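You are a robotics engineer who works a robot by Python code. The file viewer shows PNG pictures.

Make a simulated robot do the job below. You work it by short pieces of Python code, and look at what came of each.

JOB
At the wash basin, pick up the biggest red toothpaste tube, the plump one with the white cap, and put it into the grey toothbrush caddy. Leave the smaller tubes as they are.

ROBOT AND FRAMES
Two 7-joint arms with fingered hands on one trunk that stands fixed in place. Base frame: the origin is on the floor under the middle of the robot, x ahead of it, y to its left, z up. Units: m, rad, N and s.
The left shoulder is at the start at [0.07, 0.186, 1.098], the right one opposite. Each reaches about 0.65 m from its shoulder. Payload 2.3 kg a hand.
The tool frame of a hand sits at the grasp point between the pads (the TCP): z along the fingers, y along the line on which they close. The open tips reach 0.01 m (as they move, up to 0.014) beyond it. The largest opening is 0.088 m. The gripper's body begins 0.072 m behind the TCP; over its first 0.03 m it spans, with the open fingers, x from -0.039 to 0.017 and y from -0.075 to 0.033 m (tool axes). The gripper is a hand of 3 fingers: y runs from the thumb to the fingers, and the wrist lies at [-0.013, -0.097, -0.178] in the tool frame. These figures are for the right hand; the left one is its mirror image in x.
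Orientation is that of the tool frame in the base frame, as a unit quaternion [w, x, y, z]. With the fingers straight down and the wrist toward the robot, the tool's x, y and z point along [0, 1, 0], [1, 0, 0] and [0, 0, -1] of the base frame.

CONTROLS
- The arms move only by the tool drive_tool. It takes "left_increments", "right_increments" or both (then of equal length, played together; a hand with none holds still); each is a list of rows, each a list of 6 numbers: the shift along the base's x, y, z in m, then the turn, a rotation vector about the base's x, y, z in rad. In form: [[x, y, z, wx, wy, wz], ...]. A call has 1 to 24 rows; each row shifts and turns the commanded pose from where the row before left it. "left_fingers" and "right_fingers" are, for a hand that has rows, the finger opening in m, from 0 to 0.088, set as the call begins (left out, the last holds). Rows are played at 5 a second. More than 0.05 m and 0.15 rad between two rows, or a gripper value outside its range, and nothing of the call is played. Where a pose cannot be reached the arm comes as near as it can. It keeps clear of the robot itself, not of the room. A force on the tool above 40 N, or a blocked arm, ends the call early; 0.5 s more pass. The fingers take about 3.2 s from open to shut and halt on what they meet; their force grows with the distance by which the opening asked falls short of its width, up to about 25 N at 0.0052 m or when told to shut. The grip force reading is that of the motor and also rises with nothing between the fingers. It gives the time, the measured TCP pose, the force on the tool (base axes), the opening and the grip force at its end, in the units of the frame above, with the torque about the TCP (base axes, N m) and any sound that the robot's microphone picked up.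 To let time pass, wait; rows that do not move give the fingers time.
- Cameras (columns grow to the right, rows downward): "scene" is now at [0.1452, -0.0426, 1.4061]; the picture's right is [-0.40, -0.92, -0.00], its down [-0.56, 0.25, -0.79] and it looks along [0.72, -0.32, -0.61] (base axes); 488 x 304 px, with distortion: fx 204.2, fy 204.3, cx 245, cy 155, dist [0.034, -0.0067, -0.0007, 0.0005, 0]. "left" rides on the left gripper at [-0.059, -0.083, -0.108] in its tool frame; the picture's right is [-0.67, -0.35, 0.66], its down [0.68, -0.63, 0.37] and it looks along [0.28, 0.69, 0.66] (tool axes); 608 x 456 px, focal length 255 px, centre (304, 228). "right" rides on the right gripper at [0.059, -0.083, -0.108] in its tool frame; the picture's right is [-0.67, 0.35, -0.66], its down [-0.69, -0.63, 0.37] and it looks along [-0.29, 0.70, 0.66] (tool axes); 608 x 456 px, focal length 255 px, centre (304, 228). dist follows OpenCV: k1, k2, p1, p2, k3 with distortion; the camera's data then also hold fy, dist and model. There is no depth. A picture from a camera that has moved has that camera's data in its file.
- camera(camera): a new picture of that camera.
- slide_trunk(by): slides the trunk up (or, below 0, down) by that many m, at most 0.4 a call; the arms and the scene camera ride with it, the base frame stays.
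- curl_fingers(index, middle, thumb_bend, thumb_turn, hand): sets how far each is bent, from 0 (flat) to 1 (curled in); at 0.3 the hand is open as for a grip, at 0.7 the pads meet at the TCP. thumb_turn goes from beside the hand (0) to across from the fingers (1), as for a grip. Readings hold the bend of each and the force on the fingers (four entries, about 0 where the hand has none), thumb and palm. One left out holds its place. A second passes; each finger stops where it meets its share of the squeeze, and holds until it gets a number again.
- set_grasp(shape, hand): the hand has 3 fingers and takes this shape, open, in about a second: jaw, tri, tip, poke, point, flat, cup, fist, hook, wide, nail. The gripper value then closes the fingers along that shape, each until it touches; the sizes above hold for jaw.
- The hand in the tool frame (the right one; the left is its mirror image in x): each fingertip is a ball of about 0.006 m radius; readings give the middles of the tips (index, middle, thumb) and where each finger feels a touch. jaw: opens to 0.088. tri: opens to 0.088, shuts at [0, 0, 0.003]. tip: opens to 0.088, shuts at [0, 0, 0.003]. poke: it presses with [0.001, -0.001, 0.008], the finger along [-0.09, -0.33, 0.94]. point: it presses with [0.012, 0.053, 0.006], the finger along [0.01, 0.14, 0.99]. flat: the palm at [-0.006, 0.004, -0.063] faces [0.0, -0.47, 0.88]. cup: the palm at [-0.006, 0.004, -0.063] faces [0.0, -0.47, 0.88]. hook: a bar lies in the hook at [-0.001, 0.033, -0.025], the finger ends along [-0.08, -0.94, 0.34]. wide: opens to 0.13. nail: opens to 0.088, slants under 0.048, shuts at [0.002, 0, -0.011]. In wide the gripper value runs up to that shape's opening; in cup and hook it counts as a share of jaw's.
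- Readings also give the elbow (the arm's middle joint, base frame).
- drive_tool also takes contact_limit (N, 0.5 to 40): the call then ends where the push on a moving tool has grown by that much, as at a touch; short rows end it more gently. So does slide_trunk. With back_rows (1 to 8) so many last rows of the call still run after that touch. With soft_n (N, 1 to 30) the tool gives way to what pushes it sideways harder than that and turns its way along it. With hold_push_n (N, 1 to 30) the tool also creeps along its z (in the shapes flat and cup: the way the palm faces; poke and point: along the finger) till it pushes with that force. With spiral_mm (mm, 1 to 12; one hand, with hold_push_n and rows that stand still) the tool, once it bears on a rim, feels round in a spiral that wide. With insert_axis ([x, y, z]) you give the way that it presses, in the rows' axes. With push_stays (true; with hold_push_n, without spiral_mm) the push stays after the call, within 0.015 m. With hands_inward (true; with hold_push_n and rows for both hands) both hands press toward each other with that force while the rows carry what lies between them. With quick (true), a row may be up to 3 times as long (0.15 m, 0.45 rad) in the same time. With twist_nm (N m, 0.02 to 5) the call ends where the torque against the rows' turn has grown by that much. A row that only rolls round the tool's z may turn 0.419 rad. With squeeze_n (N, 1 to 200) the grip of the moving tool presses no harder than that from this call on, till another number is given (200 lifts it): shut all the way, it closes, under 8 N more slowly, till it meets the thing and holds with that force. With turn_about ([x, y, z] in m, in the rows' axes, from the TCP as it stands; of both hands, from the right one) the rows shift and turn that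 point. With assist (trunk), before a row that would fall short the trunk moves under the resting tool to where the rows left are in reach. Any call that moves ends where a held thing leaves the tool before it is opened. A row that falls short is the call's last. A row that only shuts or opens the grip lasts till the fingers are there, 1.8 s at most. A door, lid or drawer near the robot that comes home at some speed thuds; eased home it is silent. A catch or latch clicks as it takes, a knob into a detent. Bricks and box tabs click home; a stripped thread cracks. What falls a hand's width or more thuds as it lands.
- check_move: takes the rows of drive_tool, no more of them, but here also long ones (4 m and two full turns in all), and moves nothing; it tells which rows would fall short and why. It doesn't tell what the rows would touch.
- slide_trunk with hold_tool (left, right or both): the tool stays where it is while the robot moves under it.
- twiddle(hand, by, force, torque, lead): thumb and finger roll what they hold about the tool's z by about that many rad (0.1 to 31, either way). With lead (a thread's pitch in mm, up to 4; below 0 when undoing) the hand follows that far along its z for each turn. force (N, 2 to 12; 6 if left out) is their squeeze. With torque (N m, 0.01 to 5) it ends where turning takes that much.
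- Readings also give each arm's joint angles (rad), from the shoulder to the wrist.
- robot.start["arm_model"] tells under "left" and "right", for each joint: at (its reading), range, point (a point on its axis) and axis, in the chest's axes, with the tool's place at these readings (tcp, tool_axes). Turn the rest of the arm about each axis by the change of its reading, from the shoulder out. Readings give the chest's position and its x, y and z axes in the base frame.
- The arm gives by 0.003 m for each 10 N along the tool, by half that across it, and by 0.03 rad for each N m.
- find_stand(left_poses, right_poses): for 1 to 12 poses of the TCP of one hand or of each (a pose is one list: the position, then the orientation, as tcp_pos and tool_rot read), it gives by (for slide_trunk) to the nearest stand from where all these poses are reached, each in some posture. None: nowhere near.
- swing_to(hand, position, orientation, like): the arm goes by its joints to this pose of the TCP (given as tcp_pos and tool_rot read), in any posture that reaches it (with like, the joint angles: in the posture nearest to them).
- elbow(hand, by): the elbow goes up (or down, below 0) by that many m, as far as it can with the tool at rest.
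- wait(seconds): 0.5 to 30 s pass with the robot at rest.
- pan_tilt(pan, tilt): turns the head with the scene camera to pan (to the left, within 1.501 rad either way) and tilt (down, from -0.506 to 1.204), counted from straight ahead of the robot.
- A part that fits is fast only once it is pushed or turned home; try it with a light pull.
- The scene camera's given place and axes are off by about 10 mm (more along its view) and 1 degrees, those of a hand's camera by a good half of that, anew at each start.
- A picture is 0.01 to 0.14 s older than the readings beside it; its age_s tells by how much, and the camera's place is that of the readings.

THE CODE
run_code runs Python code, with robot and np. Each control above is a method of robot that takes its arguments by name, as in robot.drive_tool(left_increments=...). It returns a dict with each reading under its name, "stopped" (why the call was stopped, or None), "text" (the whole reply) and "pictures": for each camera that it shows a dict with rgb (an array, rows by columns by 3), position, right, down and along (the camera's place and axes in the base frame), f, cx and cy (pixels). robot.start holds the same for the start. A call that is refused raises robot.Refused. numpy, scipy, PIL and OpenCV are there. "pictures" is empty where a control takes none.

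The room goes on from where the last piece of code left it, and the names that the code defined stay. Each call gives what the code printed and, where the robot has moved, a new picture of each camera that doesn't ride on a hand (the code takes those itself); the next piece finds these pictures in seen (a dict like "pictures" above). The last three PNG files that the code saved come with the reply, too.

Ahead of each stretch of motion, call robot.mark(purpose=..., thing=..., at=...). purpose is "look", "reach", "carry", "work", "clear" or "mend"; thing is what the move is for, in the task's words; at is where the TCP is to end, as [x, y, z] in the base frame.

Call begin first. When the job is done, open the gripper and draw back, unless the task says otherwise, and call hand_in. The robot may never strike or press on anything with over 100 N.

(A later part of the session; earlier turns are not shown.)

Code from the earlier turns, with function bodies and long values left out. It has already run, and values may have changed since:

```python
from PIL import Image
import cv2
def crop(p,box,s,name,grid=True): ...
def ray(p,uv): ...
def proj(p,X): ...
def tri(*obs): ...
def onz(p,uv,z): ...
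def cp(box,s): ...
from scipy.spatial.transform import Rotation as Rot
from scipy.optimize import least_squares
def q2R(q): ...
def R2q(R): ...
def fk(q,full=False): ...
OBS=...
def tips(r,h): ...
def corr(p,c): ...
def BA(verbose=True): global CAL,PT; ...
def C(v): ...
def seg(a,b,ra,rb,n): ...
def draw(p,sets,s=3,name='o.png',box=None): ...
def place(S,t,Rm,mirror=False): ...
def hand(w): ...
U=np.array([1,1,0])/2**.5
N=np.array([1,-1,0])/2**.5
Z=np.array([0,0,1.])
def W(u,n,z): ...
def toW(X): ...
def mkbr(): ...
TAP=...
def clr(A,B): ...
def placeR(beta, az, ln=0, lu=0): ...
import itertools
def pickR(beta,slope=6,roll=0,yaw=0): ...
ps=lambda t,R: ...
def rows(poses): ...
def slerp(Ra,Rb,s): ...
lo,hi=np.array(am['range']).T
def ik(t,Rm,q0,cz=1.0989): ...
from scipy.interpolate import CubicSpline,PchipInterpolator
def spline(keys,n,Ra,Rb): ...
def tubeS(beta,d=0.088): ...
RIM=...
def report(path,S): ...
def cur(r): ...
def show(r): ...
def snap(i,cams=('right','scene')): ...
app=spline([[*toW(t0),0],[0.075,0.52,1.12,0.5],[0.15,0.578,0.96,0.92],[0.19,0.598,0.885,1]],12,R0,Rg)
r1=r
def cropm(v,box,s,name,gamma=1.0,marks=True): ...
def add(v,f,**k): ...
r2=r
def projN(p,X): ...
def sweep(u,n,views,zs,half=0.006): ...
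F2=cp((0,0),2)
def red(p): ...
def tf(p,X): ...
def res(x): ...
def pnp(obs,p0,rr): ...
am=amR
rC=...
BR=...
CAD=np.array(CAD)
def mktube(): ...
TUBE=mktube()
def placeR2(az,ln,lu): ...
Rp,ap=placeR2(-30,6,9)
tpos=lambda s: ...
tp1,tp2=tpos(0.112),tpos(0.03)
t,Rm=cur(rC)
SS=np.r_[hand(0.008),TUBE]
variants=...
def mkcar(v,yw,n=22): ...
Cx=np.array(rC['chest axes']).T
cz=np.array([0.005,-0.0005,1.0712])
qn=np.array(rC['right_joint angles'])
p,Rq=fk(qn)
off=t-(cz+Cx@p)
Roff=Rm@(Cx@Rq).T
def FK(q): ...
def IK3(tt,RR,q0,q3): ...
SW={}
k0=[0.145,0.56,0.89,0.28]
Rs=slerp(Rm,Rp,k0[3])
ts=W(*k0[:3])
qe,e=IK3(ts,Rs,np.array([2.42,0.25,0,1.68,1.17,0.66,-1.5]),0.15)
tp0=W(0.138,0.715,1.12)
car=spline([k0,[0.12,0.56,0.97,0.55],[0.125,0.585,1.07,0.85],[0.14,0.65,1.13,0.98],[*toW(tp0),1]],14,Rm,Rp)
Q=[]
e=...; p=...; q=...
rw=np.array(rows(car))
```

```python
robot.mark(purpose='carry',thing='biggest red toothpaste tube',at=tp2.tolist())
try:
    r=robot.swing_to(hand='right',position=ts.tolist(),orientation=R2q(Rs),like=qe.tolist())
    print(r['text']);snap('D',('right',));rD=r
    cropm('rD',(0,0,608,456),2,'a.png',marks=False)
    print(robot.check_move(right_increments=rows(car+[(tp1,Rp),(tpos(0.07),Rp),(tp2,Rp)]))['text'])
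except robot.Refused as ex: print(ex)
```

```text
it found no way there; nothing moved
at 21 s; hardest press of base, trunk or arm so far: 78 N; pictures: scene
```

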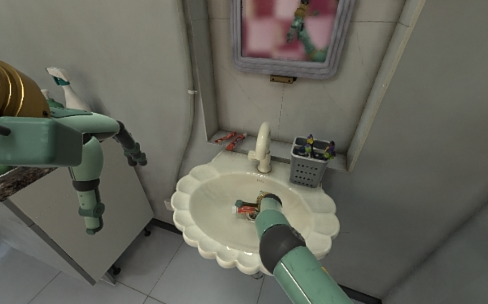

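```python
q=qn.copy();SWV={}
for q3 in np.arange(-0.7,0.5,0.1):
    q,e=IK3(t,Rm,q,q3);SWV[round(q3,1)]=q.copy();print(q.round(2),FK(q)[2][3])
variants={
'e':[[*toW(t),0],[0.17,0.595,0.845,0.1],[0.11,0.59,0.94,0.45],[0.115,0.60,1.05,0.8],[0.14,0.65,1.13,0.98],[*toW(tp0),1]],
'f':[[*toW(t),0],[0.165,0.595,0.845,0.1],[0.085,0.595,0.95,0.45],[0.085,0.605,1.06,0.8],[0.125,0.65,1.15,0.98],[*toW(tp0),1]]}
for k,v in variants.items():
  for yw in (0,0.25):
    car=mkcar(v,yw,22)
    q=SWV[-0.1].copy();Q=[]
    for p,R in car+[(tp1,Rp),(tp2,Rp)]: q,e=ik(p,R,q,1.071);Q.append(q)
    Q=np.array(Q);rw=np.array(rows(car))
    print(k,yw,'q2min',Q[:,1].min().round(2),'maxdq',abs(np.diff(Q,axis=0)).max(0).round(2),Q[-2].round(2),[round(min(clr(place(SS,p,R),O)[0] for p,R in car),3).item() for O in (BR,TAP,CAD,RIM)],np.linalg.norm(rw[:,:3],axis=1).max().round(3),np.linalg.norm(rw[:,3:],axis=1).max().round(3))
    print(robot.check_move(right_increments=rows(car+[(tp1,Rp),(tp2,Rp)]))['text'].split('\n')[0])
```

```text
[ 1.62 -0.14 -0.7   0.95  1.35 -0.26 -0.1 ] [ 0.3004 -0.1673  1.0641]
[ 1.65 -0.1  -0.6   0.95  1.19 -0.21 -0.04] [ 0.3009 -0.1741  1.0693]
[ 1.67 -0.06 -0.5   0.95  0.97 -0.17  0.09] [ 0.3011 -0.1816  1.074 ]
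[ 1.7  -0.02 -0.4   0.95  0.62 -0.13  0.34] [ 0.301  -0.1895  1.0778]
[ 1.71  0.03 -0.3   0.95  0.11 -0.11  0.76] [ 0.3005 -0.1979  1.0809]
[ 1.72  0.08 -0.2   0.95 -0.45 -0.12  1.23] [ 0.2997 -0.2065  1.083 ]
[ 1.73  0.13 -0.1   0.95 -0.86 -0.15  1.54] [ 0.2986 -0.2154  1.0842]
[ 1.73  0.18 -0.    0.95 -1.13 -0.2   1.71] [ 0.2972 -0.2242  1.0844]
[ 1.73  0.23  0.1   0.95 -1.3  -0.25  1.79] [ 0.2955 -0.2329  1.0837]
[ 1.72  0.27  0.2   0.95 -1.44 -0.3   1.83] [ 0.2936 -0.2413  1.0821]
[ 1.71  0.32  0.3   0.95 -1.54 -0.35  1.84] [ 0.2915 -0.2492  1.0797]
[ 1.7   0.36  0.4   0.95 -1.63 -0.4   1.84] [ 0.2893 -0.2567  1.0765]
e 0 q2min -0.4 maxdq [0.16 0.15 0.13 0.26 0.97 0.08 1.09] [ 2.04  0.14 -0.39  0.65  1.74  0.33 -2.74] [0.018, 0.042, 0.037, 0.058] 0.03 0.114
right hand would fall short: row 11 (row 11: the arm would meet the robot's body; short by 0.006 m and 0.035 rad; another posture of the arm reaches the last pose; with assist the robot looks for a place from which the rows are in reach)
e 0.25 q2min -0.4 maxdq [0.16 0.15 0.12 0.26 0.6  0.11 0.69] [ 2.03  0.14 -0.4   0.65  1.76  0.32 -2.75] [0.018, 0.042, 0.037, 0.056] 0.03 0.129
right hand would fall short: row 17 (row 17: the arm would meet the robot's body; short by 0.016 m and 0.052 rad; another posture of the arm reaches the last pose; with assist the robot looks for a place from which the rows are in reach)
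f 0 q2min -0.4 maxdq [0.16 0.16 0.14 0.26 0.6  0.09 0.71] [ 2.03  0.14 -0.42  0.65  1.78  0.32 -2.75] [0.01, 0.042, 0.037, 0.05] 0.034 0.118
every row is in reach
f 0.25 q2min -0.4 maxdq [0.16 0.16 0.14 0.26 0.62 0.12 0.73] [ 2.03  0.13 -0.45  0.65  1.82  0.31 -2.76] [0.01, 0.042, 0.037, 0.049] 0.034 0.124
every row is in reach
at 21 s; hardest press of base, trunk or arm so far: 78 N; pictures: scene
```

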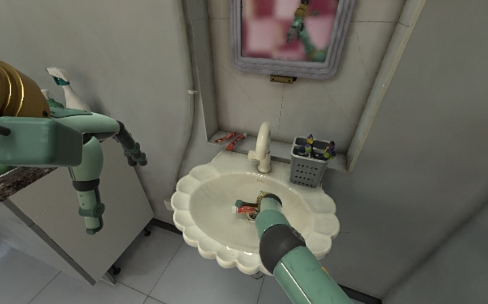

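```python
for k0 in ([0.18,0.597,0.83,0.05],[0.17,0.595,0.84,0.08],[0.16,0.595,0.85,0.1],[0.155,0.59,0.86,0.12]):
    pa=spline([[*toW(t),0],k0],5,Rm,Rp);q=qn.copy()
    for p,R in pa: q,e=ik(p-off-[0.0017,0.002,0],R,q,1.071)
    print(k0,q.round(2),FK(q)[2][3],[round(clr(place(SS,*pa[-1]),O)[0],3).item() for O in (BR,TAP,CAD,RIM)])
    m=[];qq=q.copy()
    for q3 in np.arange(q[2],0.1,0.02):
        qq,e=IK3(*pa[-1],qq,q3);m.append((abs(qq[5]),FK(qq)[2][3][2],q3))
    m=np.array(m);print('   min|q6|',m[:,0].min().round(3),'top',m[m[:,1].argmax()],qq.round(2))
```

```text
[0.18, 0.597, 0.83, 0.05] [ 1.89 -0.15 -0.59  1.3   1.63 -0.21 -0.64] [ 0.2938 -0.1614  1.124 ] [0.113, 0.074, 0.058, 0.07]
   min|q6| 0.015 top [ 0.1894  1.1452 -0.0731] [ 2.01  0.31  0.09  1.3  -1.72 -0.31  2.06]
[0.17, 0.595, 0.84, 0.08] [ 1.93 -0.19 -0.63  1.38  1.74 -0.23 -0.77] [ 0.2908 -0.1532  1.1318] [0.108, 0.071, 0.06, 0.067]
   min|q6| 0.001 top [ 0.2113  1.1575 -0.0894] [ 2.07  0.33  0.09  1.38  1.34  0.36 -1.06]
[0.16, 0.595, 0.85, 0.1] [ 1.95 -0.22 -0.67  1.43  1.8  -0.26 -0.85] [ 0.2883 -0.1476  1.1376] [0.097, 0.068, 0.058, 0.059]
   min|q6| 0.007 top [0.0069 1.1621 0.0877] [ 2.08  0.01 -0.34  1.42  2.86 -0.01 -2.23]
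[0.155, 0.59, 0.86, 0.12] [ 1.98 -0.27 -0.71  1.5   1.84 -0.29 -0.9 ] [ 0.2845 -0.1366  1.1428] [0.093, 0.064, 0.063, 0.06]
   min|q6| 0.02 top [0.0205 1.1718 0.0893] [ 2.12 -0.02 -0.37  1.49  2.86 -0.02 -2.23]
at 21 s; hardest press of base, trunk or arm so far: 78 N; pictures: none, as the robot has not moved
```

```python
k0=[0.17,0.595,0.84,0.08]
pa=spline([[*toW(t),0],k0],4,Rm,Rp)
c=robot.check_move(right_increments=rows(pa))['text'];print(c)
assert 'every row' in c
robot.mark(purpose='carry',thing='biggest red toothpaste tube',at=tp2.tolist())
r=robot.drive_tool(right_increments=rows(pa));show(r)
if r['stopped'] is None and r['right_finger forces'][4]>8:
    r=robot.elbow(hand='right',by=0.025);print(r['text'])
snap('D',('right',));rD=r
cropm('rD',(0,0,608,456),2,'a.png',marks=False)
```

```text
every row is in reach
right fingertips at the last pose, as now bent (base frame): [[0.55, -0.3, 0.839], [0.542, -0.312, 0.836], [0.533, -0.293, 0.837]]
stopped None t 22.6 W [0.1696 0.5946 0.8403]
  right_tcp_pos [0.5404, -0.3005, 0.8403]
  right_wrist_force [0.3, 0.7, -1.3]
  right_moment [-0.05, -0.01, 0.02]
  right_gripper_width 0.0049
  right_grasp_force 14.5
  right_finger forces [10.1, 2.4, 0.0, 0.1, 12.6, 0.1]
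  right_fingertips [[0.005, 0.0072, 0.0031], [-0.0086, 0.0082, 0.0033], [0.0006, -0.0118, 0.0027]]
  right_joint angles [1.955, -0.155, -0.56, 1.389, 1.822, -0.175, -0.916]
  right_elbow [0.2911, -0.1648, 1.1401]
  chest position [0.0044, -0.0001, 1.0708]
t: 23.4
left_tcp_pos: [0.3961, 0.0145, 1.1948]
left_tool_rot: [0.001, 0.846, 0.533, -0.001]
left_wrist_force: [0.7, 0.5, 0.1]
left_moment: [0.01, 0.01, 0.0]
left_gripper_width: 0.0875
left_grasp_force: 0.1
left_shape: jaw
left_bend: [0.3, 0.3, 0.3, 0.97]
left_finger forces: [0.1, 0.0, 0.0, 0.0, 0.0, 0.0]
left_fingertips: [[-0.0056, 0.0488, 0.0023], [0.0087, 0.0495, 0.0036], [0.0, -0.0502, 0.0017]]
left_joint angles: [2.492, 0.22, 1.541, 1.073, 1.998, 1.546, -2.618]
left_elbow: [0.2081, 0.2114, 1.2526]
right_tcp_pos: [0.541, -0.3015, 0.8401]
right_tool_rot: [0.003, 0.9, 0.426, 0.087]
right_wrist_force: [-0.1, -0.5, -1.2]
right_moment: [0.01, -0.04, -0.02]
right_gripper_width: 0.0049
right_grasp_force: 13.7
right_shape: jaw
right_bend: [0.69, 0.69, 0.66, 1.0]
right_finger forces: [10.1, 2.5, 0.1, 0.0, 12.4, 0.0]
right_fingertips: [[0.005, 0.0072, 0.0031], [-0.0086, 0.0082, 0.0033], [0.0006, -0.0118, 0.0027]]
right_touch: [[0.0045, 0.004, 0.0031], [-0.0084, 0.0035, 0.0018], [0.0022, -0.0063, 0.0031]]
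right_joint angles: [2.0, -0.077, -0.442, 1.393, 1.967, -0.084, -1.171]
right_elbow: [0.2875, -0.1772, 1.146]
trunk travel left (down, up): [-0.629, 0.211]
chest position: [0.0052, -0.0009, 1.071]
chest axes: [[1.0, 0.0, -0.0055], [0.0, 1.0, 0.0012], [0.0055, -0.0012, 1.0]]
head pan, tilt: [-0.412, 0.656]
hardest press of base, trunk or arm so far: 78 N
stops so far: 1
at 23 s; hardest press of base, trunk or arm so far: 78 N; pictures: scene, a.png
```

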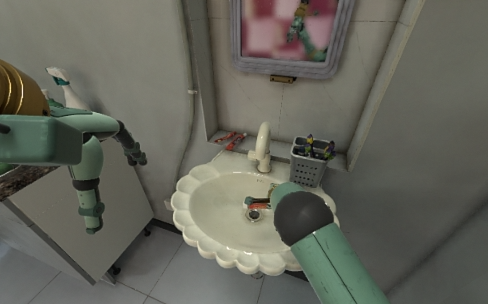

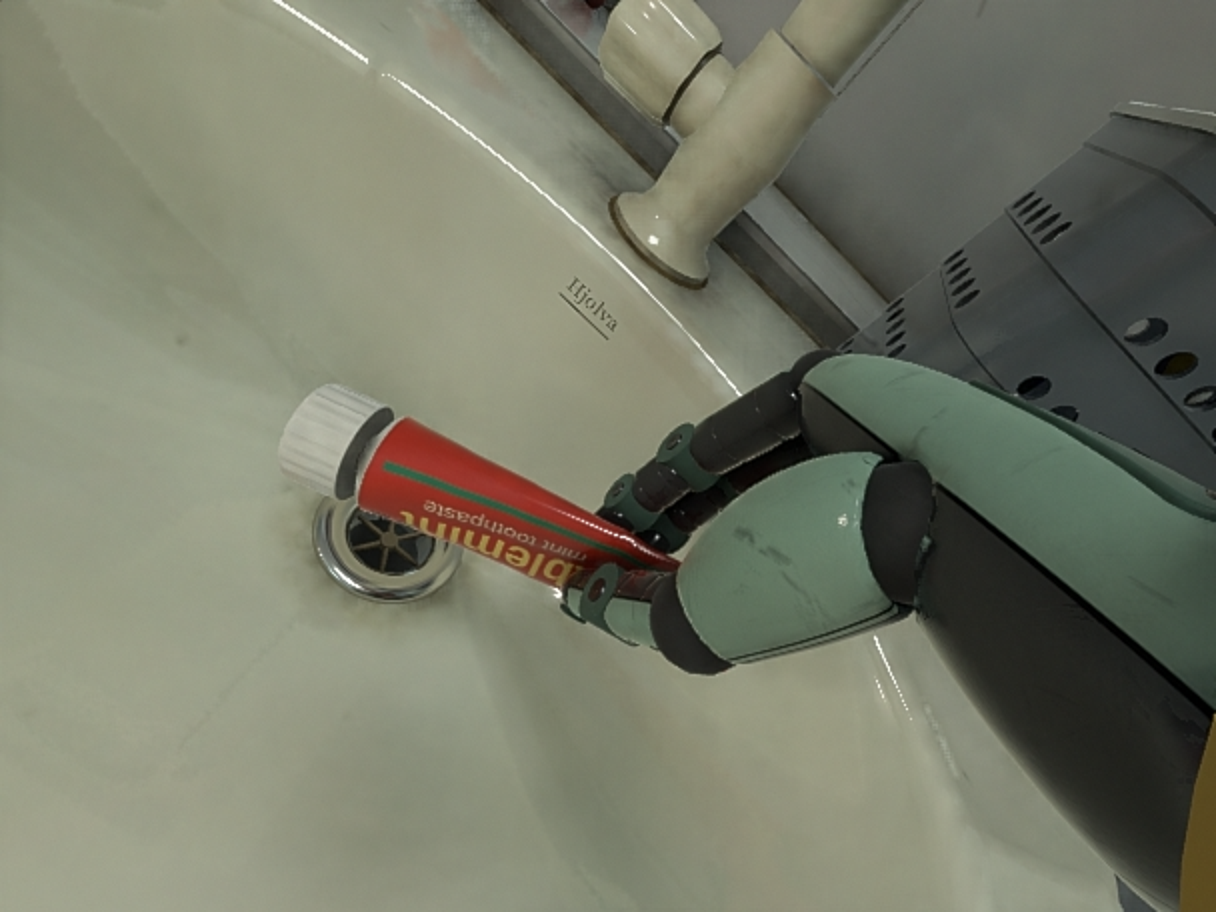

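```python
def jac(q):
    pts=np.array(am['point']);ax=np.array(am['axis']);Rr=np.eye(3);tt=np.zeros(3);Pj=[];Aj=[]
    for i in range(7):
        Pj.append(Rr@pts[i]+tt);Aj.append(Rr@ax[i]);Ri=cv2.Rodrigues(ax[i]*(q[i]-am['at'][i]))[0];tt=tt+Rr@(pts[i]-Ri@pts[i]);Rr=Rr@Ri
    p=Rr@np.array(am['tcp'])+tt;Aj=np.array(Aj);return np.r_[np.cross(Aj,p-np.array(Pj)).T,Aj.T]
def sim(q,rw,ww,sub=3):
    q=np.array(q,float);Q=[q.copy()];Wi=np.diag([1,1,1,1,ww,ww,ww])
    for x in rw:
        for _ in range(sub):
            J=jac(q);dq=Wi@J.T@np.linalg.solve(J@Wi@J.T+1e-6*np.eye(6),np.array(x)/sub)
            J=jac(q+dq/2);q=q+Wi@J.T@np.linalg.solve(J@Wi@J.T+1e-6*np.eye(6),np.array(x)/sub)
        Q.append(q.copy())
    return np.array(Q)
for ww in (1,2,4,8): print(ww,sim(qn,rows(pa),ww)[-1].round(2),sim(r1['right_joint angles'],rows(app[5:]),ww)[-1].round(2))
print(r2['right_joint angles'])
tD,RD=cur(rD);qD=np.array(rD['right_joint angles'])
def mk(u1,u2,s1,yw,pt,n=20):
    K=np.array([[*toW(tD),0,0,0],[u1,0.595,0.94,s1,yw,pt],[u2,0.60,1.055,0.5+s1*0.7,yw*0.8,pt*0.5],[0.135,0.65,1.135,0.98,yw*0.2,0],[*toW(tp0),1,0,0]])
    d=np.r_[0,np.cumsum(np.linalg.norm(np.diff(K*[1,1,1,0.4,0.15,0.15],axis=0),axis=1))];f=PchipInterpolator(d,K)
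    return [(W(*k[:3]),Rot.from_rotvec(Z*k[4]+U*k[5]).as_matrix()@slerp(RD,Rp,k[3])) for k in f(np.linspace(0,d[-1],n+1))]
out=[]
for u1,u2,s1,yw,pt in itertools.product((0.08,0.11),(0.08,0.11),(0.25,0.4),(-0.4,-0.2,0,0.2,0.4),(-0.3,0,0.3)):
    car=mk(u1,u2,s1,yw,pt);Q=sim(qD,rows(car+[(tp1,Rp)]),2,2)
    cl=min(min(clr(place(SS,p,R),O)[0] for p,R in car[::2]) for O in (BR,TAP,RIM))
    out.append((Q[:,1].min().round(2),u1,u2,s1,yw,pt,round(cl,3),abs(np.diff(Q,axis=0)).max().round(2),Q[-1].round(2).tolist()))
out.sort(reverse=True)
for o in out[:30]:print(*o)
```

```text
1 [ 1.94 -0.17 -0.59  1.38  1.76 -0.2  -0.83] [ 1.9  -0.18 -0.75  1.28  1.61 -0.48 -0.37]
2 [ 1.91 -0.22 -0.67  1.38  1.78 -0.26 -0.77] [ 1.91 -0.17 -0.73  1.28  1.58 -0.46 -0.37]
4 [ 1.88 -0.25 -0.72  1.38  1.79 -0.29 -0.74] [ 1.92 -0.16 -0.71  1.28  1.57 -0.45 -0.37]
8 [ 1.87 -0.26 -0.75  1.38  1.8  -0.31 -0.73] [ 1.92 -0.15 -0.69  1.28  1.55 -0.44 -0.37]
[1.922, -0.138, -0.705, 1.255, 1.534, -0.454, -0.351]
-0.08 0.11 0.11 0.4 0.4 0.3 0.016 0.45 [2.12, 0.31, 0.15, 0.73, 1.25, 0.56, -2.79]
-0.08 0.11 0.11 0.4 0.2 0.3 0.016 0.33 [2.12, 0.25, -0.08, 0.76, 1.32, 0.44, -2.63]
-0.08 0.11 0.11 0.4 0 0.3 0.016 0.29 [2.12, 0.23, -0.13, 0.75, 1.37, 0.41, -2.64]
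-0.08 0.11 0.11 0.4 -0.2 0.3 0.015 0.31 [2.12, 0.23, -0.12, 0.74, 1.37, 0.42, -2.65]
-0.08 0.11 0.11 0.4 -0.4 0.3 0.015 0.36 [2.12, 0.23, -0.12, 0.75, 1.37, 0.43, -2.65]
-0.08 0.11 0.11 0.25 0.4 0.3 0.01 0.51 [2.1, 0.34, 0.14, 0.7, 1.2, 0.46, -2.75]
-0.08 0.11 0.11 0.25 0.2 0.3 0.014 0.42 [2.11, 0.29, 0.02, 0.73, 1.25, 0.45, -2.67]
-0.08 0.11 0.11 0.25 0 0.3 0.016 0.37 [2.11, 0.27, -0.02, 0.72, 1.33, 0.44, -2.71]
-0.08 0.11 0.11 0.25 -0.2 0.3 0.015 0.38 [2.12, 0.26, -0.04, 0.73, 1.35, 0.45, -2.7]
-0.08 0.11 0.11 0.25 -0.4 0.3 0.015 0.42 [2.12, 0.24, -0.07, 0.75, 1.36, 0.47, -2.68]
-0.08 0.11 0.08 0.4 0.4 0.3 0.016 0.5 [2.13, 0.3, 0.1, 0.77, 1.21, 0.55, -2.7]
-0.08 0.11 0.08 0.4 0.2 0.3 0.016 0.33 [2.12, 0.26, -0.06, 0.75, 1.31, 0.44, -2.64]
-0.08 0.11 0.08 0.4 0 0.3 0.016 0.31 [2.12, 0.24, -0.12, 0.74, 1.37, 0.41, -2.65]
-0.08 0.11 0.08 0.4 -0.2 0.3 0.016 0.33 [2.12, 0.23, -0.11, 0.74, 1.38, 0.42, -2.66]
-0.08 0.11 0.08 0.4 -0.4 0.3 0.015 0.38 [2.12, 0.23, -0.11, 0.75, 1.37, 0.44, -2.66]
-0.08 0.11 0.08 0.25 0.4 0.3 0.016 0.5 [2.1, 0.36, 0.18, 0.73, 1.13, 0.49, -2.71]
-0.08 0.11 0.08 0.25 0.2 0.3 0.016 0.42 [2.11, 0.3, 0.05, 0.72, 1.25, 0.46, -2.7]
-0.08 0.11 0.08 0.25 0 0.3 0.016 0.39 [2.11, 0.28, -0.01, 0.72, 1.33, 0.45, -2.73]
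-0.08 0.11 0.08 0.25 -0.2 0.3 0.016 0.4 [2.12, 0.26, -0.03, 0.73, 1.35, 0.47, -2.71]
-0.08 0.11 0.08 0.25 -0.4 0.3 0.015 0.44 [2.13, 0.24, -0.06, 0.76, 1.35, 0.49, -2.68]
-0.08 0.08 0.11 0.4 0.4 0.3 0.016 0.41 [2.11, 0.24, -0.13, 0.71, 1.43, 0.38, -2.7]
-0.08 0.08 0.11 0.4 0.2 0.3 0.016 0.37 [2.12, 0.26, -0.03, 0.73, 1.33, 0.45, -2.7]
-0.08 0.08 0.11 0.4 0 0.3 0.016 0.27 [2.12, 0.22, -0.14, 0.76, 1.36, 0.42, -2.61]
-0.08 0.08 0.11 0.4 -0.2 0.3 0.016 0.25 [2.12, 0.22, -0.15, 0.75, 1.37, 0.41, -2.62]
-0.08 0.08 0.11 0.4 -0.4 0.3 0.015 0.3 [2.12, 0.23, -0.14, 0.75, 1.38, 0.41, -2.63]
-0.08 0.08 0.11 0.25 0.4 0.3 0.014 2.34 [2.84, 2.09, 0.99, 2.76, -0.48, -0.75, -1.34]
-0.08 0.08 0.11 0.25 0.2 0.3 0.016 0.48 [2.13, 0.27, -0.02, 0.77, 1.27, 0.49, -2.64]
-0.08 0.08 0.11 0.25 0 0.3 0.016 0.33 [2.12, 0.26, -0.07, 0.75, 1.31, 0.43, -2.63]
-0.08 0.08 0.11 0.25 -0.2 0.3 0.016 0.3 [2.12, 0.25, -0.08, 0.74, 1.34, 0.43, -2.66]
-0.08 0.08 0.11 0.25 -0.4 0.3 0.015 0.34 [2.12, 0.24, -0.1, 0.75, 1.36, 0.43, -2.66]
at 23 s; hardest press of base, trunk or arm so far: 78 N; pictures: none, as the robot has not moved
```

```python
car=mk(0.11,0.11,0.4,0.0,0.3,18);rw=np.array(rows(car))
print(np.linalg.norm(rw[:,:3],axis=1).max(),np.linalg.norm(rw[:,3:],axis=1).max())
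report(car,SS)
for ww in (1,4): print(sim(qD,rw,ww)[:,1].round(2))
c=robot.check_move(right_increments=rows(car+[(tp1,Rp),(tpos(0.07),Rp),(tp2,Rp)]))['text'];print(c)
ok='every row' in c and np.linalg.norm(rw[:,3:],axis=1).max()<0.15 and min(min(clr(place(SS,p,R),O)[0] for p,R in car[:11]) for O in (BR,TAP,RIM,CAD))>0.025
if ok:
    r=robot.drive_tool(right_increments=rw[:10].tolist());show(r);snap('E',('right',));rE=r
    cropm('rE',(0,0,608,456),2,'a.png')
```

```text
0.038376070667015004 0.13315805316780446
[0.169 0.596 0.84 ] wr [0.119 0.489 1.006] 0.367 [0.107, 0.071, 0.059, 0.066]
[0.155 0.595 0.855] wr [0.114 0.496 1.027] 0.37 [0.091, 0.064, 0.053, 0.055]
[0.141 0.595 0.87 ] wr [0.109 0.501 1.047] 0.372 [0.076, 0.06, 0.05, 0.049]
[0.129 0.595 0.886] wr [0.106 0.503 1.066] 0.372 [0.064, 0.056, 0.047, 0.052]
[0.12  0.595 0.902] wr [0.104 0.503 1.083] 0.371 [0.052, 0.054, 0.045, 0.062]
[0.113 0.595 0.919] wr [0.104 0.5   1.099] 0.368 [0.039, 0.051, 0.047, 0.077]
[0.11  0.595 0.937] wr [0.107 0.493 1.112] 0.364 [0.032, 0.049, 0.049, 0.092]
[0.11  0.595 0.955] wr [0.112 0.483 1.124] 0.359 [0.034, 0.046, 0.049, 0.107]
[0.11  0.595 0.974] wr [0.117 0.472 1.135] 0.351 [0.036, 0.046, 0.048, 0.117]
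[0.11  0.596 0.994] wr [0.12  0.459 1.143] 0.343 [0.023, 0.049, 0.058, 0.122]
[0.11  0.597 1.014] wr [0.122 0.447 1.15 ] 0.335 [0.02, 0.053, 0.065, 0.126]
[0.11  0.598 1.034] wr [0.123 0.437 1.156] 0.327 [0.029, 0.057, 0.074, 0.131]
[0.11  0.6   1.054] wr [0.123 0.428 1.162] 0.32 [0.036, 0.062, 0.076, 0.138]
[0.113 0.605 1.078] wr [0.126 0.424 1.169] 0.319 [0.038, 0.066, 0.07, 0.151]
[0.121 0.617 1.105] wr [0.132 0.427 1.176] 0.325 [0.031, 0.068, 0.06, 0.168]
[0.13  0.633 1.127] wr [0.138 0.437 1.181] 0.337 [0.018, 0.065, 0.057, 0.182]
[0.135 0.651 1.135] wr [0.142 0.453 1.181] 0.352 [0.016, 0.063, 0.055, 0.186]
[0.137 0.678 1.132] wr [0.143 0.48  1.176] 0.373 [0.017, 0.056, 0.048, 0.175]
[0.138 0.715 1.12 ] wr [0.144 0.517 1.163] 0.404 [0.022, 0.042, 0.037, 0.157]
[-0.08  0.19  0.31  0.37  0.39  0.39  0.37  0.33  0.28  0.22  0.16  0.1   0.05  0.01 -0.02 -0.03 -0.01  0.04  0.12]
[-0.08  0.16  0.24  0.29  0.31  0.31  0.29  0.25  0.21  0.17  0.13  0.1   0.07  0.05  0.03  0.03  0.05  0.09  0.15]
every row is in reach
right fingertips at the last pose, as now bent (base frame): [[0.622, -0.453, 1.012], [0.622, -0.457, 1.025], [0.605, -0.458, 1.013]]
at 23 s; hardest press of base, trunk or arm so far: 78 N; pictures: scene
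```

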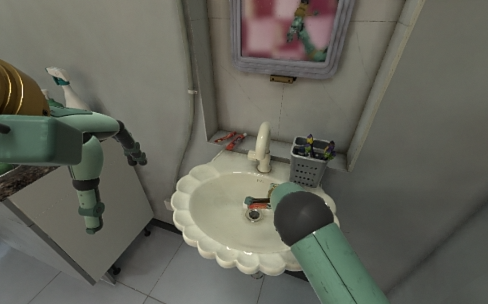

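```python
K=np.array([[*toW(tD),0,0,0],[0.11,0.586,0.94,0.4,0,0.3],[0.113,0.584,1.055,0.78,0,0.15],[0.138,0.65,1.135,0.98,0,0],[*toW(tp0),1,0,0]])
d=np.r_[0,np.cumsum(np.linalg.norm(np.diff(K*[1,1,1,0.4,0.15,0.15],axis=0),axis=1))];f=PchipInterpolator(d,K)
car=[(W(*k[:3]),Rot.from_rotvec(Z*k[4]+U*k[5]).as_matrix()@slerp(RD,Rp,k[3])) for k in f(np.linspace(0,d[-1],20))]
rw=np.array(rows(car));cl=[[round(clr(place(SS,p,R),O)[0],3) for p,R in car] for O in (BR,TAP,RIM,CAD)];print(np.array(cl))
c=robot.check_move(right_increments=rows(car+[(tp1,Rp),(tpos(0.07),Rp),(tp2,Rp)]))['text'];print(c)
assert 'every row' in c and np.array(cl)[:,:14].min()>0.027
r=robot.drive_tool(right_increments=rw[:13].tolist());show(r);print(r['text'][-250:]);snap('E',('right','left'));rE=r
cropm('rE',(0,0,608,456),2,'a.png')
```

```text
[[0.107 0.092 0.08  0.069 0.058 0.046 0.04  0.041 0.049 0.037 0.031 0.038 0.048 0.054 0.051 0.037 0.023 0.018 0.018 0.022]
 [0.071 0.065 0.061 0.058 0.056 0.054 0.052 0.05  0.051 0.053 0.057 0.06  0.065 0.07  0.071 0.064 0.061 0.06  0.055 0.042]
 [0.066 0.056 0.052 0.053 0.062 0.076 0.09  0.106 0.108 0.113 0.12  0.129 0.138 0.149 0.163 0.176 0.186 0.186 0.174 0.157]
 [0.059 0.055 0.054 0.052 0.052 0.054 0.058 0.058 0.057 0.064 0.074 0.083 0.09  0.091 0.08  0.067 0.06  0.054 0.048 0.037]]
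every row is in reach
right fingertips at the last pose, as now bent (base frame): [[0.622, -0.453, 1.012], [0.622, -0.457, 1.025], [0.604, -0.458, 1.013]]
stopped None t 27.1 W [0.1126 0.5854 1.0619]
  right_tcp_pos [0.4936, -0.3343, 1.0619]
  right_wrist_force [0.7, -0.7, 0.5]
  right_moment [-0.03, -0.02, 0.0]
  right_gripper_width 0.0056
  right_grasp_force 13.7
  right_finger forces [10.5, 2.4, 0.0, 0.0, 12.5, 0.1]
  right_fingertips [[0.0053, 0.0068, 0.004], [-0.0086, 0.0082, 0.0033], [-0.0002, -0.0104, 0.0024]]
  right_joint angles [2.704, 0.014, -0.044, 1.749, 1.41, 0.648, -2.115]
  right_elbow [0.1883, -0.1895, 1.2675]
  chest position [0.0046, -0.0012, 1.0703]
 left (down, up): [-0.629, 0.211]
chest position: [0.0046, -0.0012, 1.0703]
chest axes: [[1.0, 0.0, -0.0048], [0.0, 1.0, 0.0008], [0.0048, -0.0008, 1.0]]
head pan, tilt: [-0.412, 0.656]
hardest press of base, trunk or arm so far: 78 N
stops so far: 1
logo 258 200; h11 397 487; h21 347 471; h31 301 458; h41 255 445; h22 338 498; h42 246 470; h15 365 594; h45 224 546; nicheB 549 71; screw 756 376; yb 589 569; gb 567 577;
at 27 s; hardest press of base, trunk or arm so far: 78 N; pictures: scene, a.png
```

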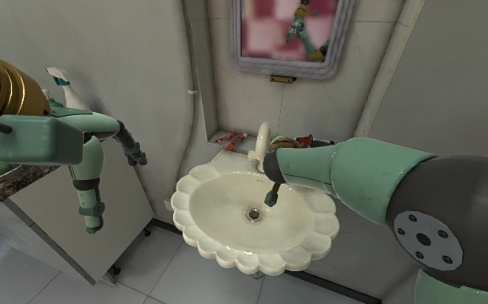

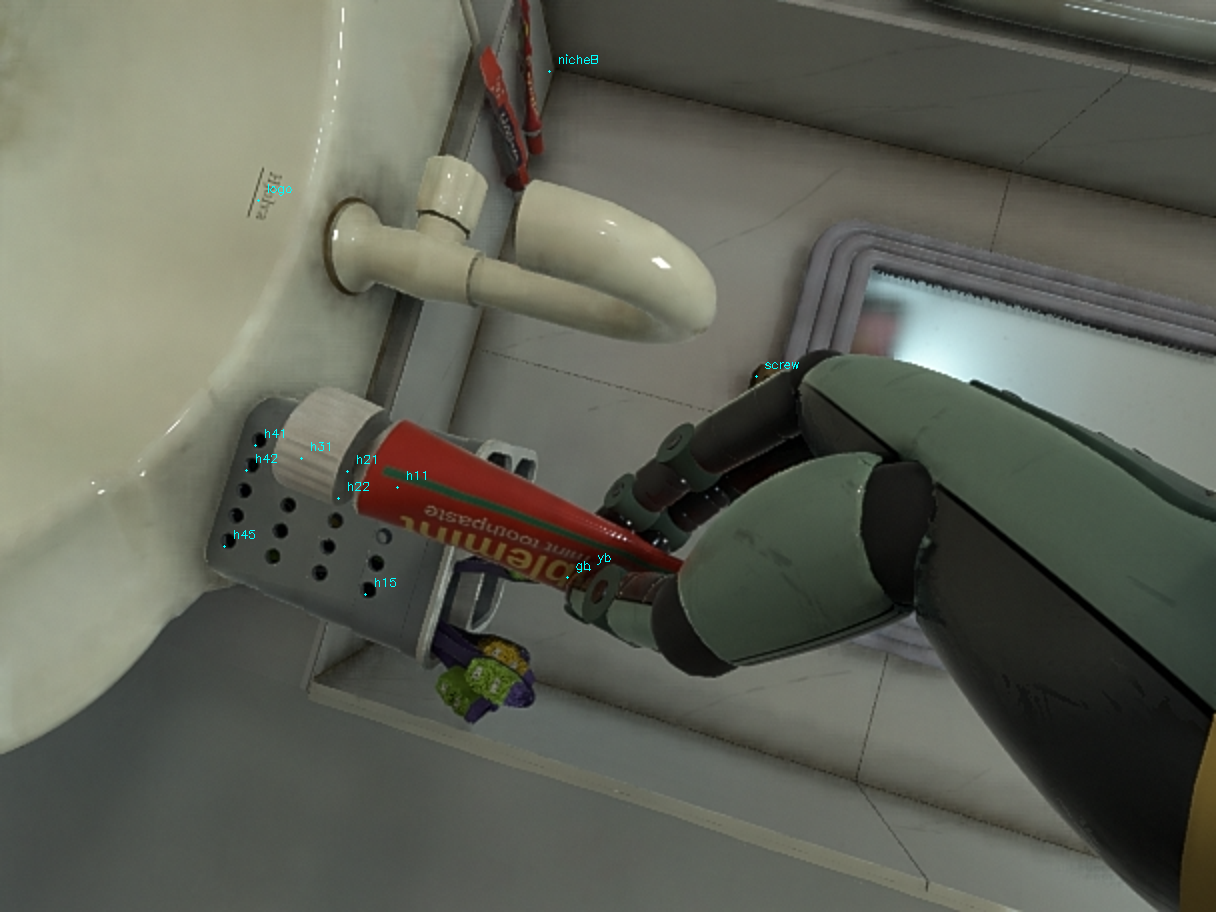

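```python
r=robot.drive_tool(right_increments=rw[13:].tolist());show(r);print(r['text'][-120:]);snap('F',('right','left','scene'));rF=r
cropm('rF',(60,130,360,380),4,'a.png',0.8)
cropm('lF',(340,0,520,120),7,'b.png',0.8)
cropm('sF',(255,85,345,195),10,'c.png',0.8)
```

```text
stopped None t 29.6 W [0.1379 0.7146 1.1188]
  right_tcp_pos [0.6028, -0.4078, 1.1188]
  right_wrist_force [-0.1, 0.1, 0.2]
  right_moment [0.01, 0.01, 0.01]
  right_gripper_width 0.0055
  right_grasp_force 13.9
  right_finger forces [9.9, 3.4, 0.0, 0.0, 12.7, 0.0]
  right_fingertips [[0.0096, 0.0048, 0.0025], [-0.0094, 0.0083, 0.0023], [0.0003, -0.0106, 0.0025]]
  right_joint angles [2.286, 0.124, -0.166, 0.997, 1.312, 0.487, -2.499]
  right_elbow [0.2553, -0.2169, 1.2032]
  chest position [0.0051, -0.0027, 1.0706]
[0.0058, -0.0015, 1.0]]
head pan, tilt: [-0.412, 0.656]
hardest press of base, trunk or arm so far: 78 N
stops so far: 1
screw 1065 245; yb 279 750; 
h11 743 429; h21 764 507; h31 787 577; h41 810 642; h22 819 471; h42 858 610; h15 970 262; h45 1013 507; gb 727 59; 
logo 54 958; h11 435 799; h21 422 857; h31 412 912; h41 403 966; h22 465 868; h42 442 976; h15 609 837; h45 562 1005; yb 556 502; gb 532 594;
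at 30 s; hardest press of base, trunk or arm so far: 78 N; pictures: scene, a.png, b.png, c.png
```

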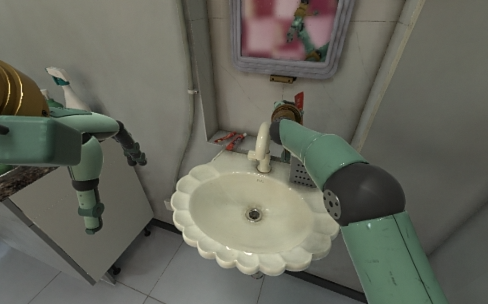

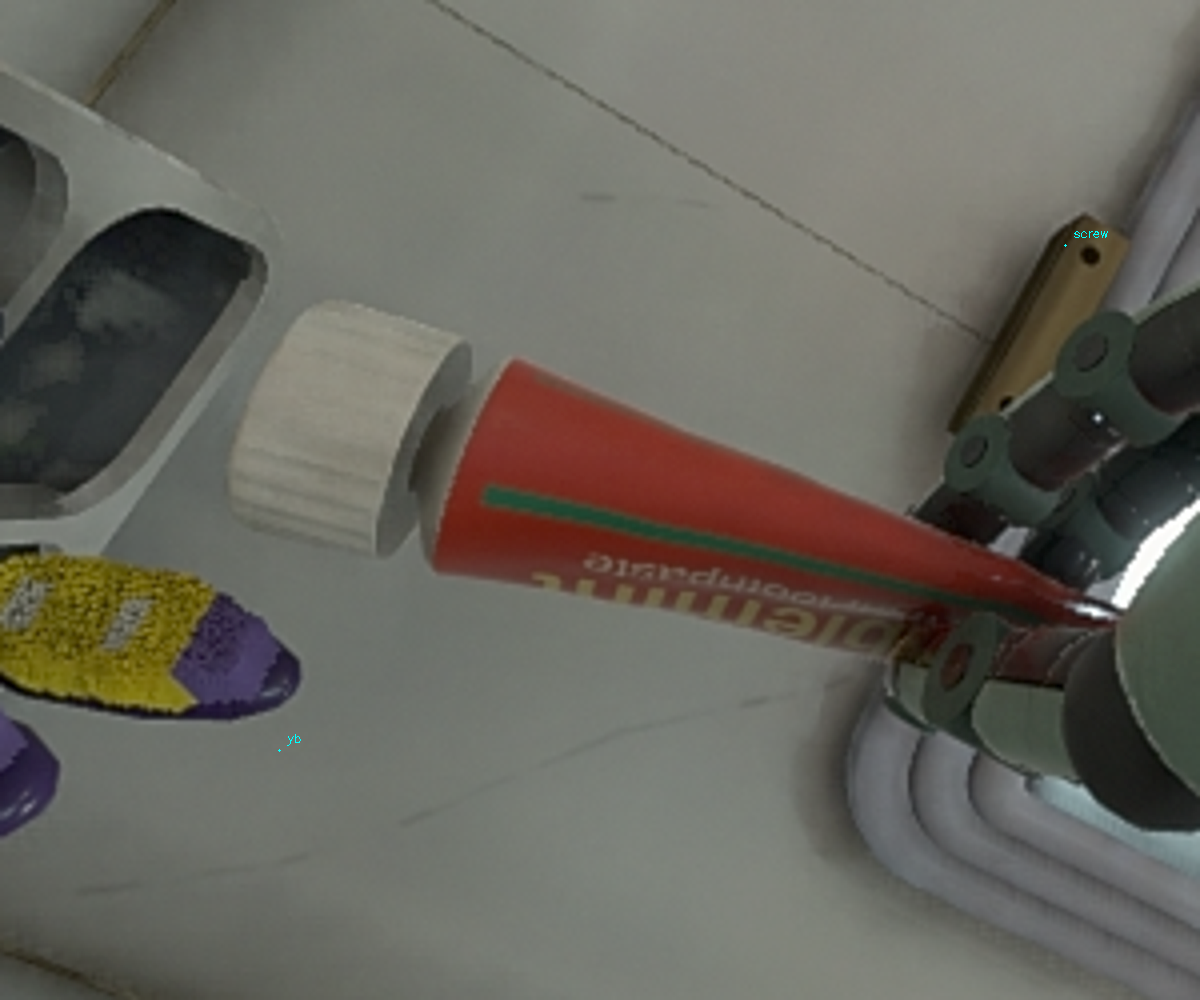

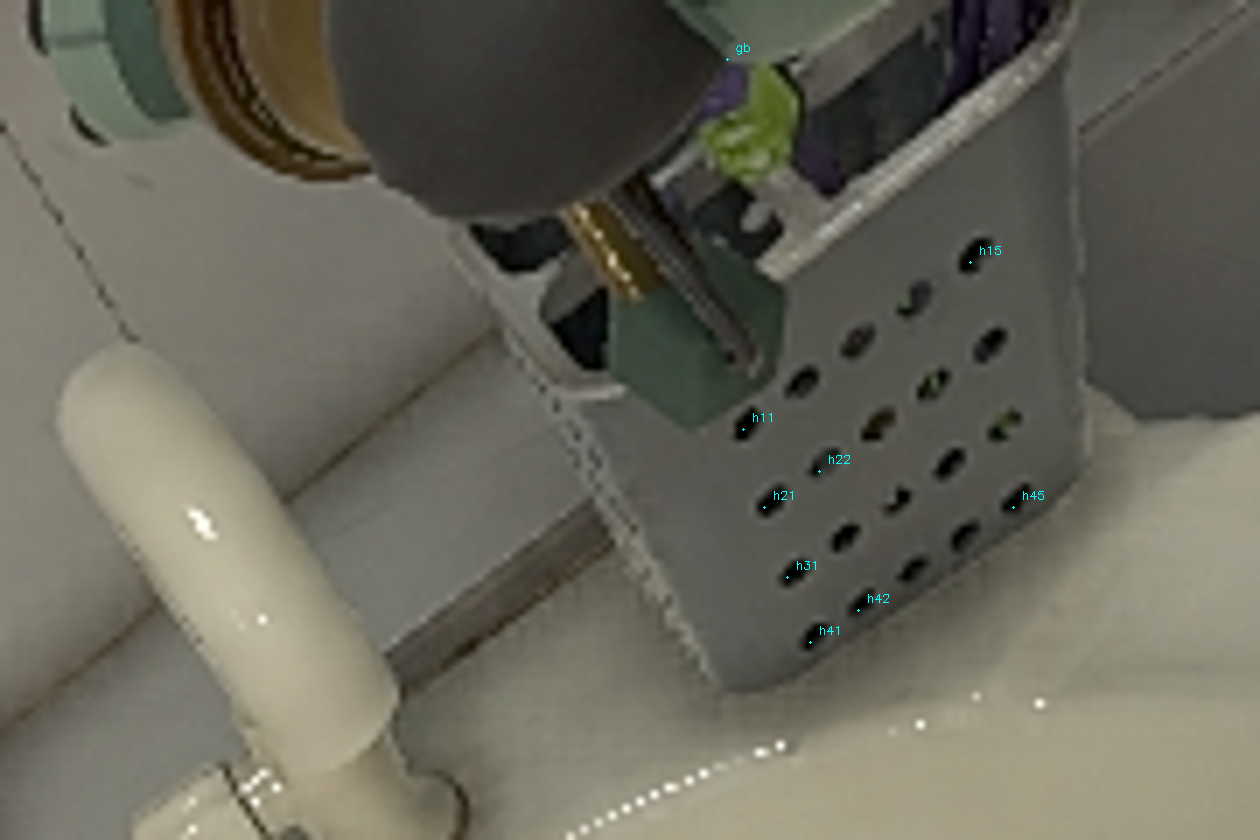

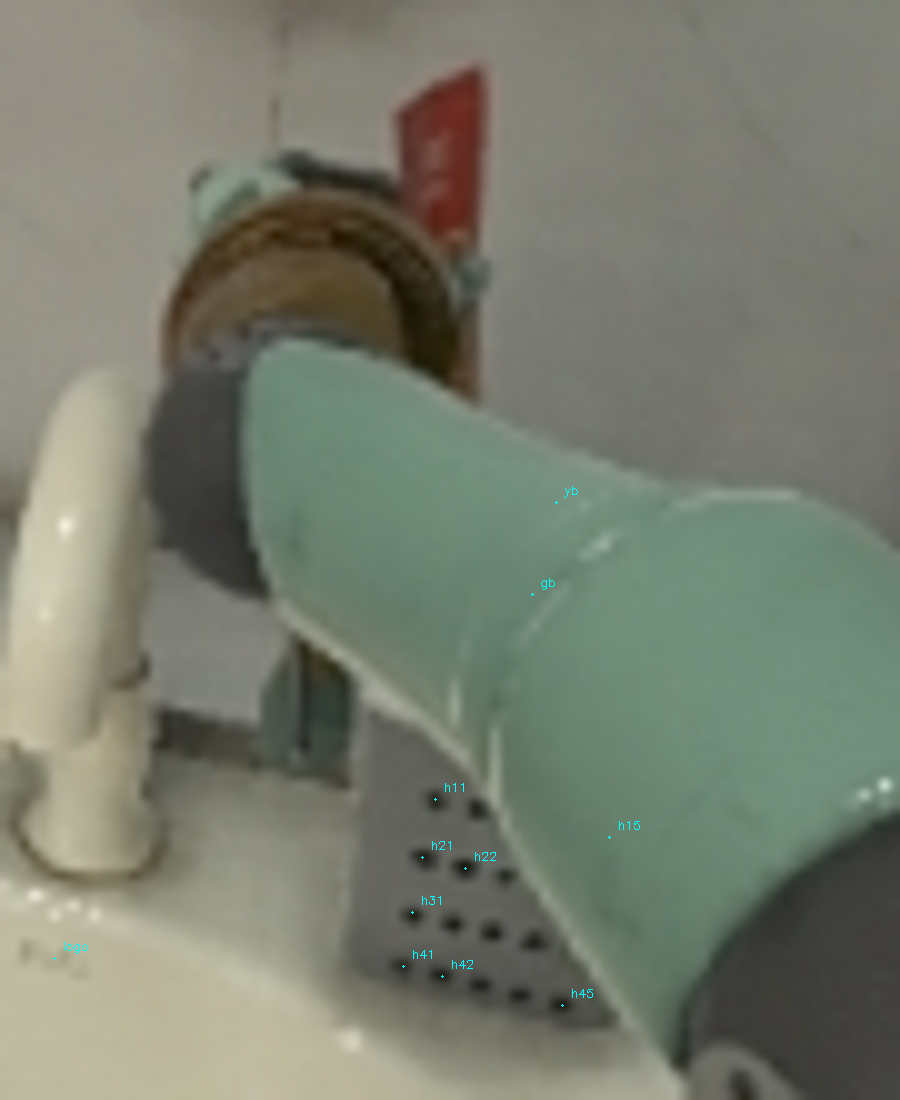

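```python
AF=cp((60,130),4)
add('rE',F2,logo=(263,195),h41=(260,440),h42=(252,465),h45=(229,541),h15=(369,590),nicheB=(553,68))
add('rF',AF,screw=(1089,256),yb=(250,660))
BA(False);print(CAL)
for n in ['h11','h15','h41','h45','yb','gb','screw','logo']: print(n,toW(PT[n]),{v:(proj(C(v),PT[n])-uv).round(1).tolist() for v,uv in OBS[n].items()})
def cell(u0,u1,n0,n1,z,rr=0.012):
    Pn=[]
    for (cu,cn,a0) in ((u1-rr,n1-rr,0),(u0+rr,n1-rr,90),(u0+rr,n0+rr,180),(u1-rr,n0+rr,270)):
        for a in np.radians(np.linspace(a0,a0+90,6)): Pn.append(np.r_[W(cu+rr*np.cos(a),cn+rr*np.sin(a),z),0.0005])
    return np.array(Pn)
tF,RF=cur(rF)
draw(C('rF'),[(cell(0.0825,0.131,0.7365,0.785,0.991),(0,255,255)),(cell(0.0825,0.131,0.682,0.7305,0.991),(0,255,255)),(place(TUBE,tF,RF),(255,255,0))],3,'a.png',(0,90,400,420))
def ortho(v,z,name,gamma=0.7):
    p=C(v);us=np.linspace(0.16,0.0,800);ns=np.linspace(0.81,0.65,800);uu,nn=np.meshgrid(us,ns)
    uv=projN(p,uu[...,None]*U+nn[...,None]*N+z*Z).astype(np.float32);a=cv2.remap(p['rgb'],uv[...,0],uv[...,1],cv2.INTER_CUBIC);a=((a/255.)**gamma*255).astype(np.uint8)
    for k in range(0,800,100):
        cv2.line(a,(k,0),(k,799),(255,255,0),1);cv2.line(a,(0,k),(799,k),(255,255,0),1);cv2.putText(a,'%.2f'%(0.16-k/5000),(k+2,12),0,0.4,(0,255,255));cv2.putText(a,'%.2f'%(0.81-k/5000),(2,k+26),0,0.4,(0,255,255))
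    return a
Image.fromarray(np.hstack([ortho('rF',0.991,''),ortho('r0',0.991,'')])).save('b.png')
```

```text
{'scene': array([-0.0052, -0.0115,  0.0311,  0.0114,  0.0143,  0.0194]), 'left': array([ 0.0003, -0.0079, -0.0085, -0.005 ,  0.0022,  0.0019]), 'right': array([-0.0023, -0.001 ,  0.0048,  0.0054, -0.007 , -0.0022])}
h11 [0.1072 0.6788 0.9567] {'r0': [-0.3, -0.0], 'l0': [0.3, 0.0], 's0': [0.1, 0.0], 'r1': [-0.1, -0.9], 'r2': [-0.1, -0.0], 'lC': [0.3, -0.3], 'sC': [-0.1, 0.0]}
h15 [0.0551 0.6801 0.9556] {'r0': [0.2, -0.1], 's0': [0.0, 0.1], 'r1': [-0.1, -1.0], 'lC': [0.2, -0.2], 'sC': [-0.2, -0.1], 'rE': [-0.3, 0.2]}
h41 [0.1075 0.6884 0.8755] {'r0': [0.2, -0.1], 'l0': [-0.2, 0.2], 's0': [-0.1, -0.1], 'r1': [-0.0, -0.6], 'lC': [-0.2, -0.2], 'rE': [-0.3, 0.6]}
h45 [0.0554 0.6881 0.8756] {'r0': [0.1, 0.0], 's0': [0.1, -0.1], 'r1': [-0.1, -0.9], 'lC': [-0.0, -0.3], 'rE': [-0.3, 0.1]}
yb [0.0919 0.714  1.0434] {'r0': [0.4, 1.4], 's0': [-0.8, 1.2], 'sC': [-0.6, 0.8], 'rF': [0.3, 0.1]}
gb [0.0922 0.6631 1.0473] {'r0': [-0.7, 0.4], 's0': [0.3, 0.2], 'lC': [-0.6, 0.0], 'sC': [0.6, -0.6]}
screw [0.2547 0.8836 1.1466] {'r0': [-0.4, 1.0], 's0': [0.7, 0.2], 'r1': [0.7, -0.4], 'rF': [0.1, -0.6]}
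logo [0.2291 0.6875 0.8391] {'r0': [-0.2, -0.2], 'l0': [0.3, -0.2], 's0': [0.3, 0.1], 'r1': [0.1, -0.3], 'r2': [-1.2, 0.8], 'r3': [-0.1, -0.2], 'lC': [-0.1, -0.3], 'rE': [0.1, 0.8]}
at 30 s; hardest press of base, trunk or arm so far: 78 N; pictures: a.png, b.png
```

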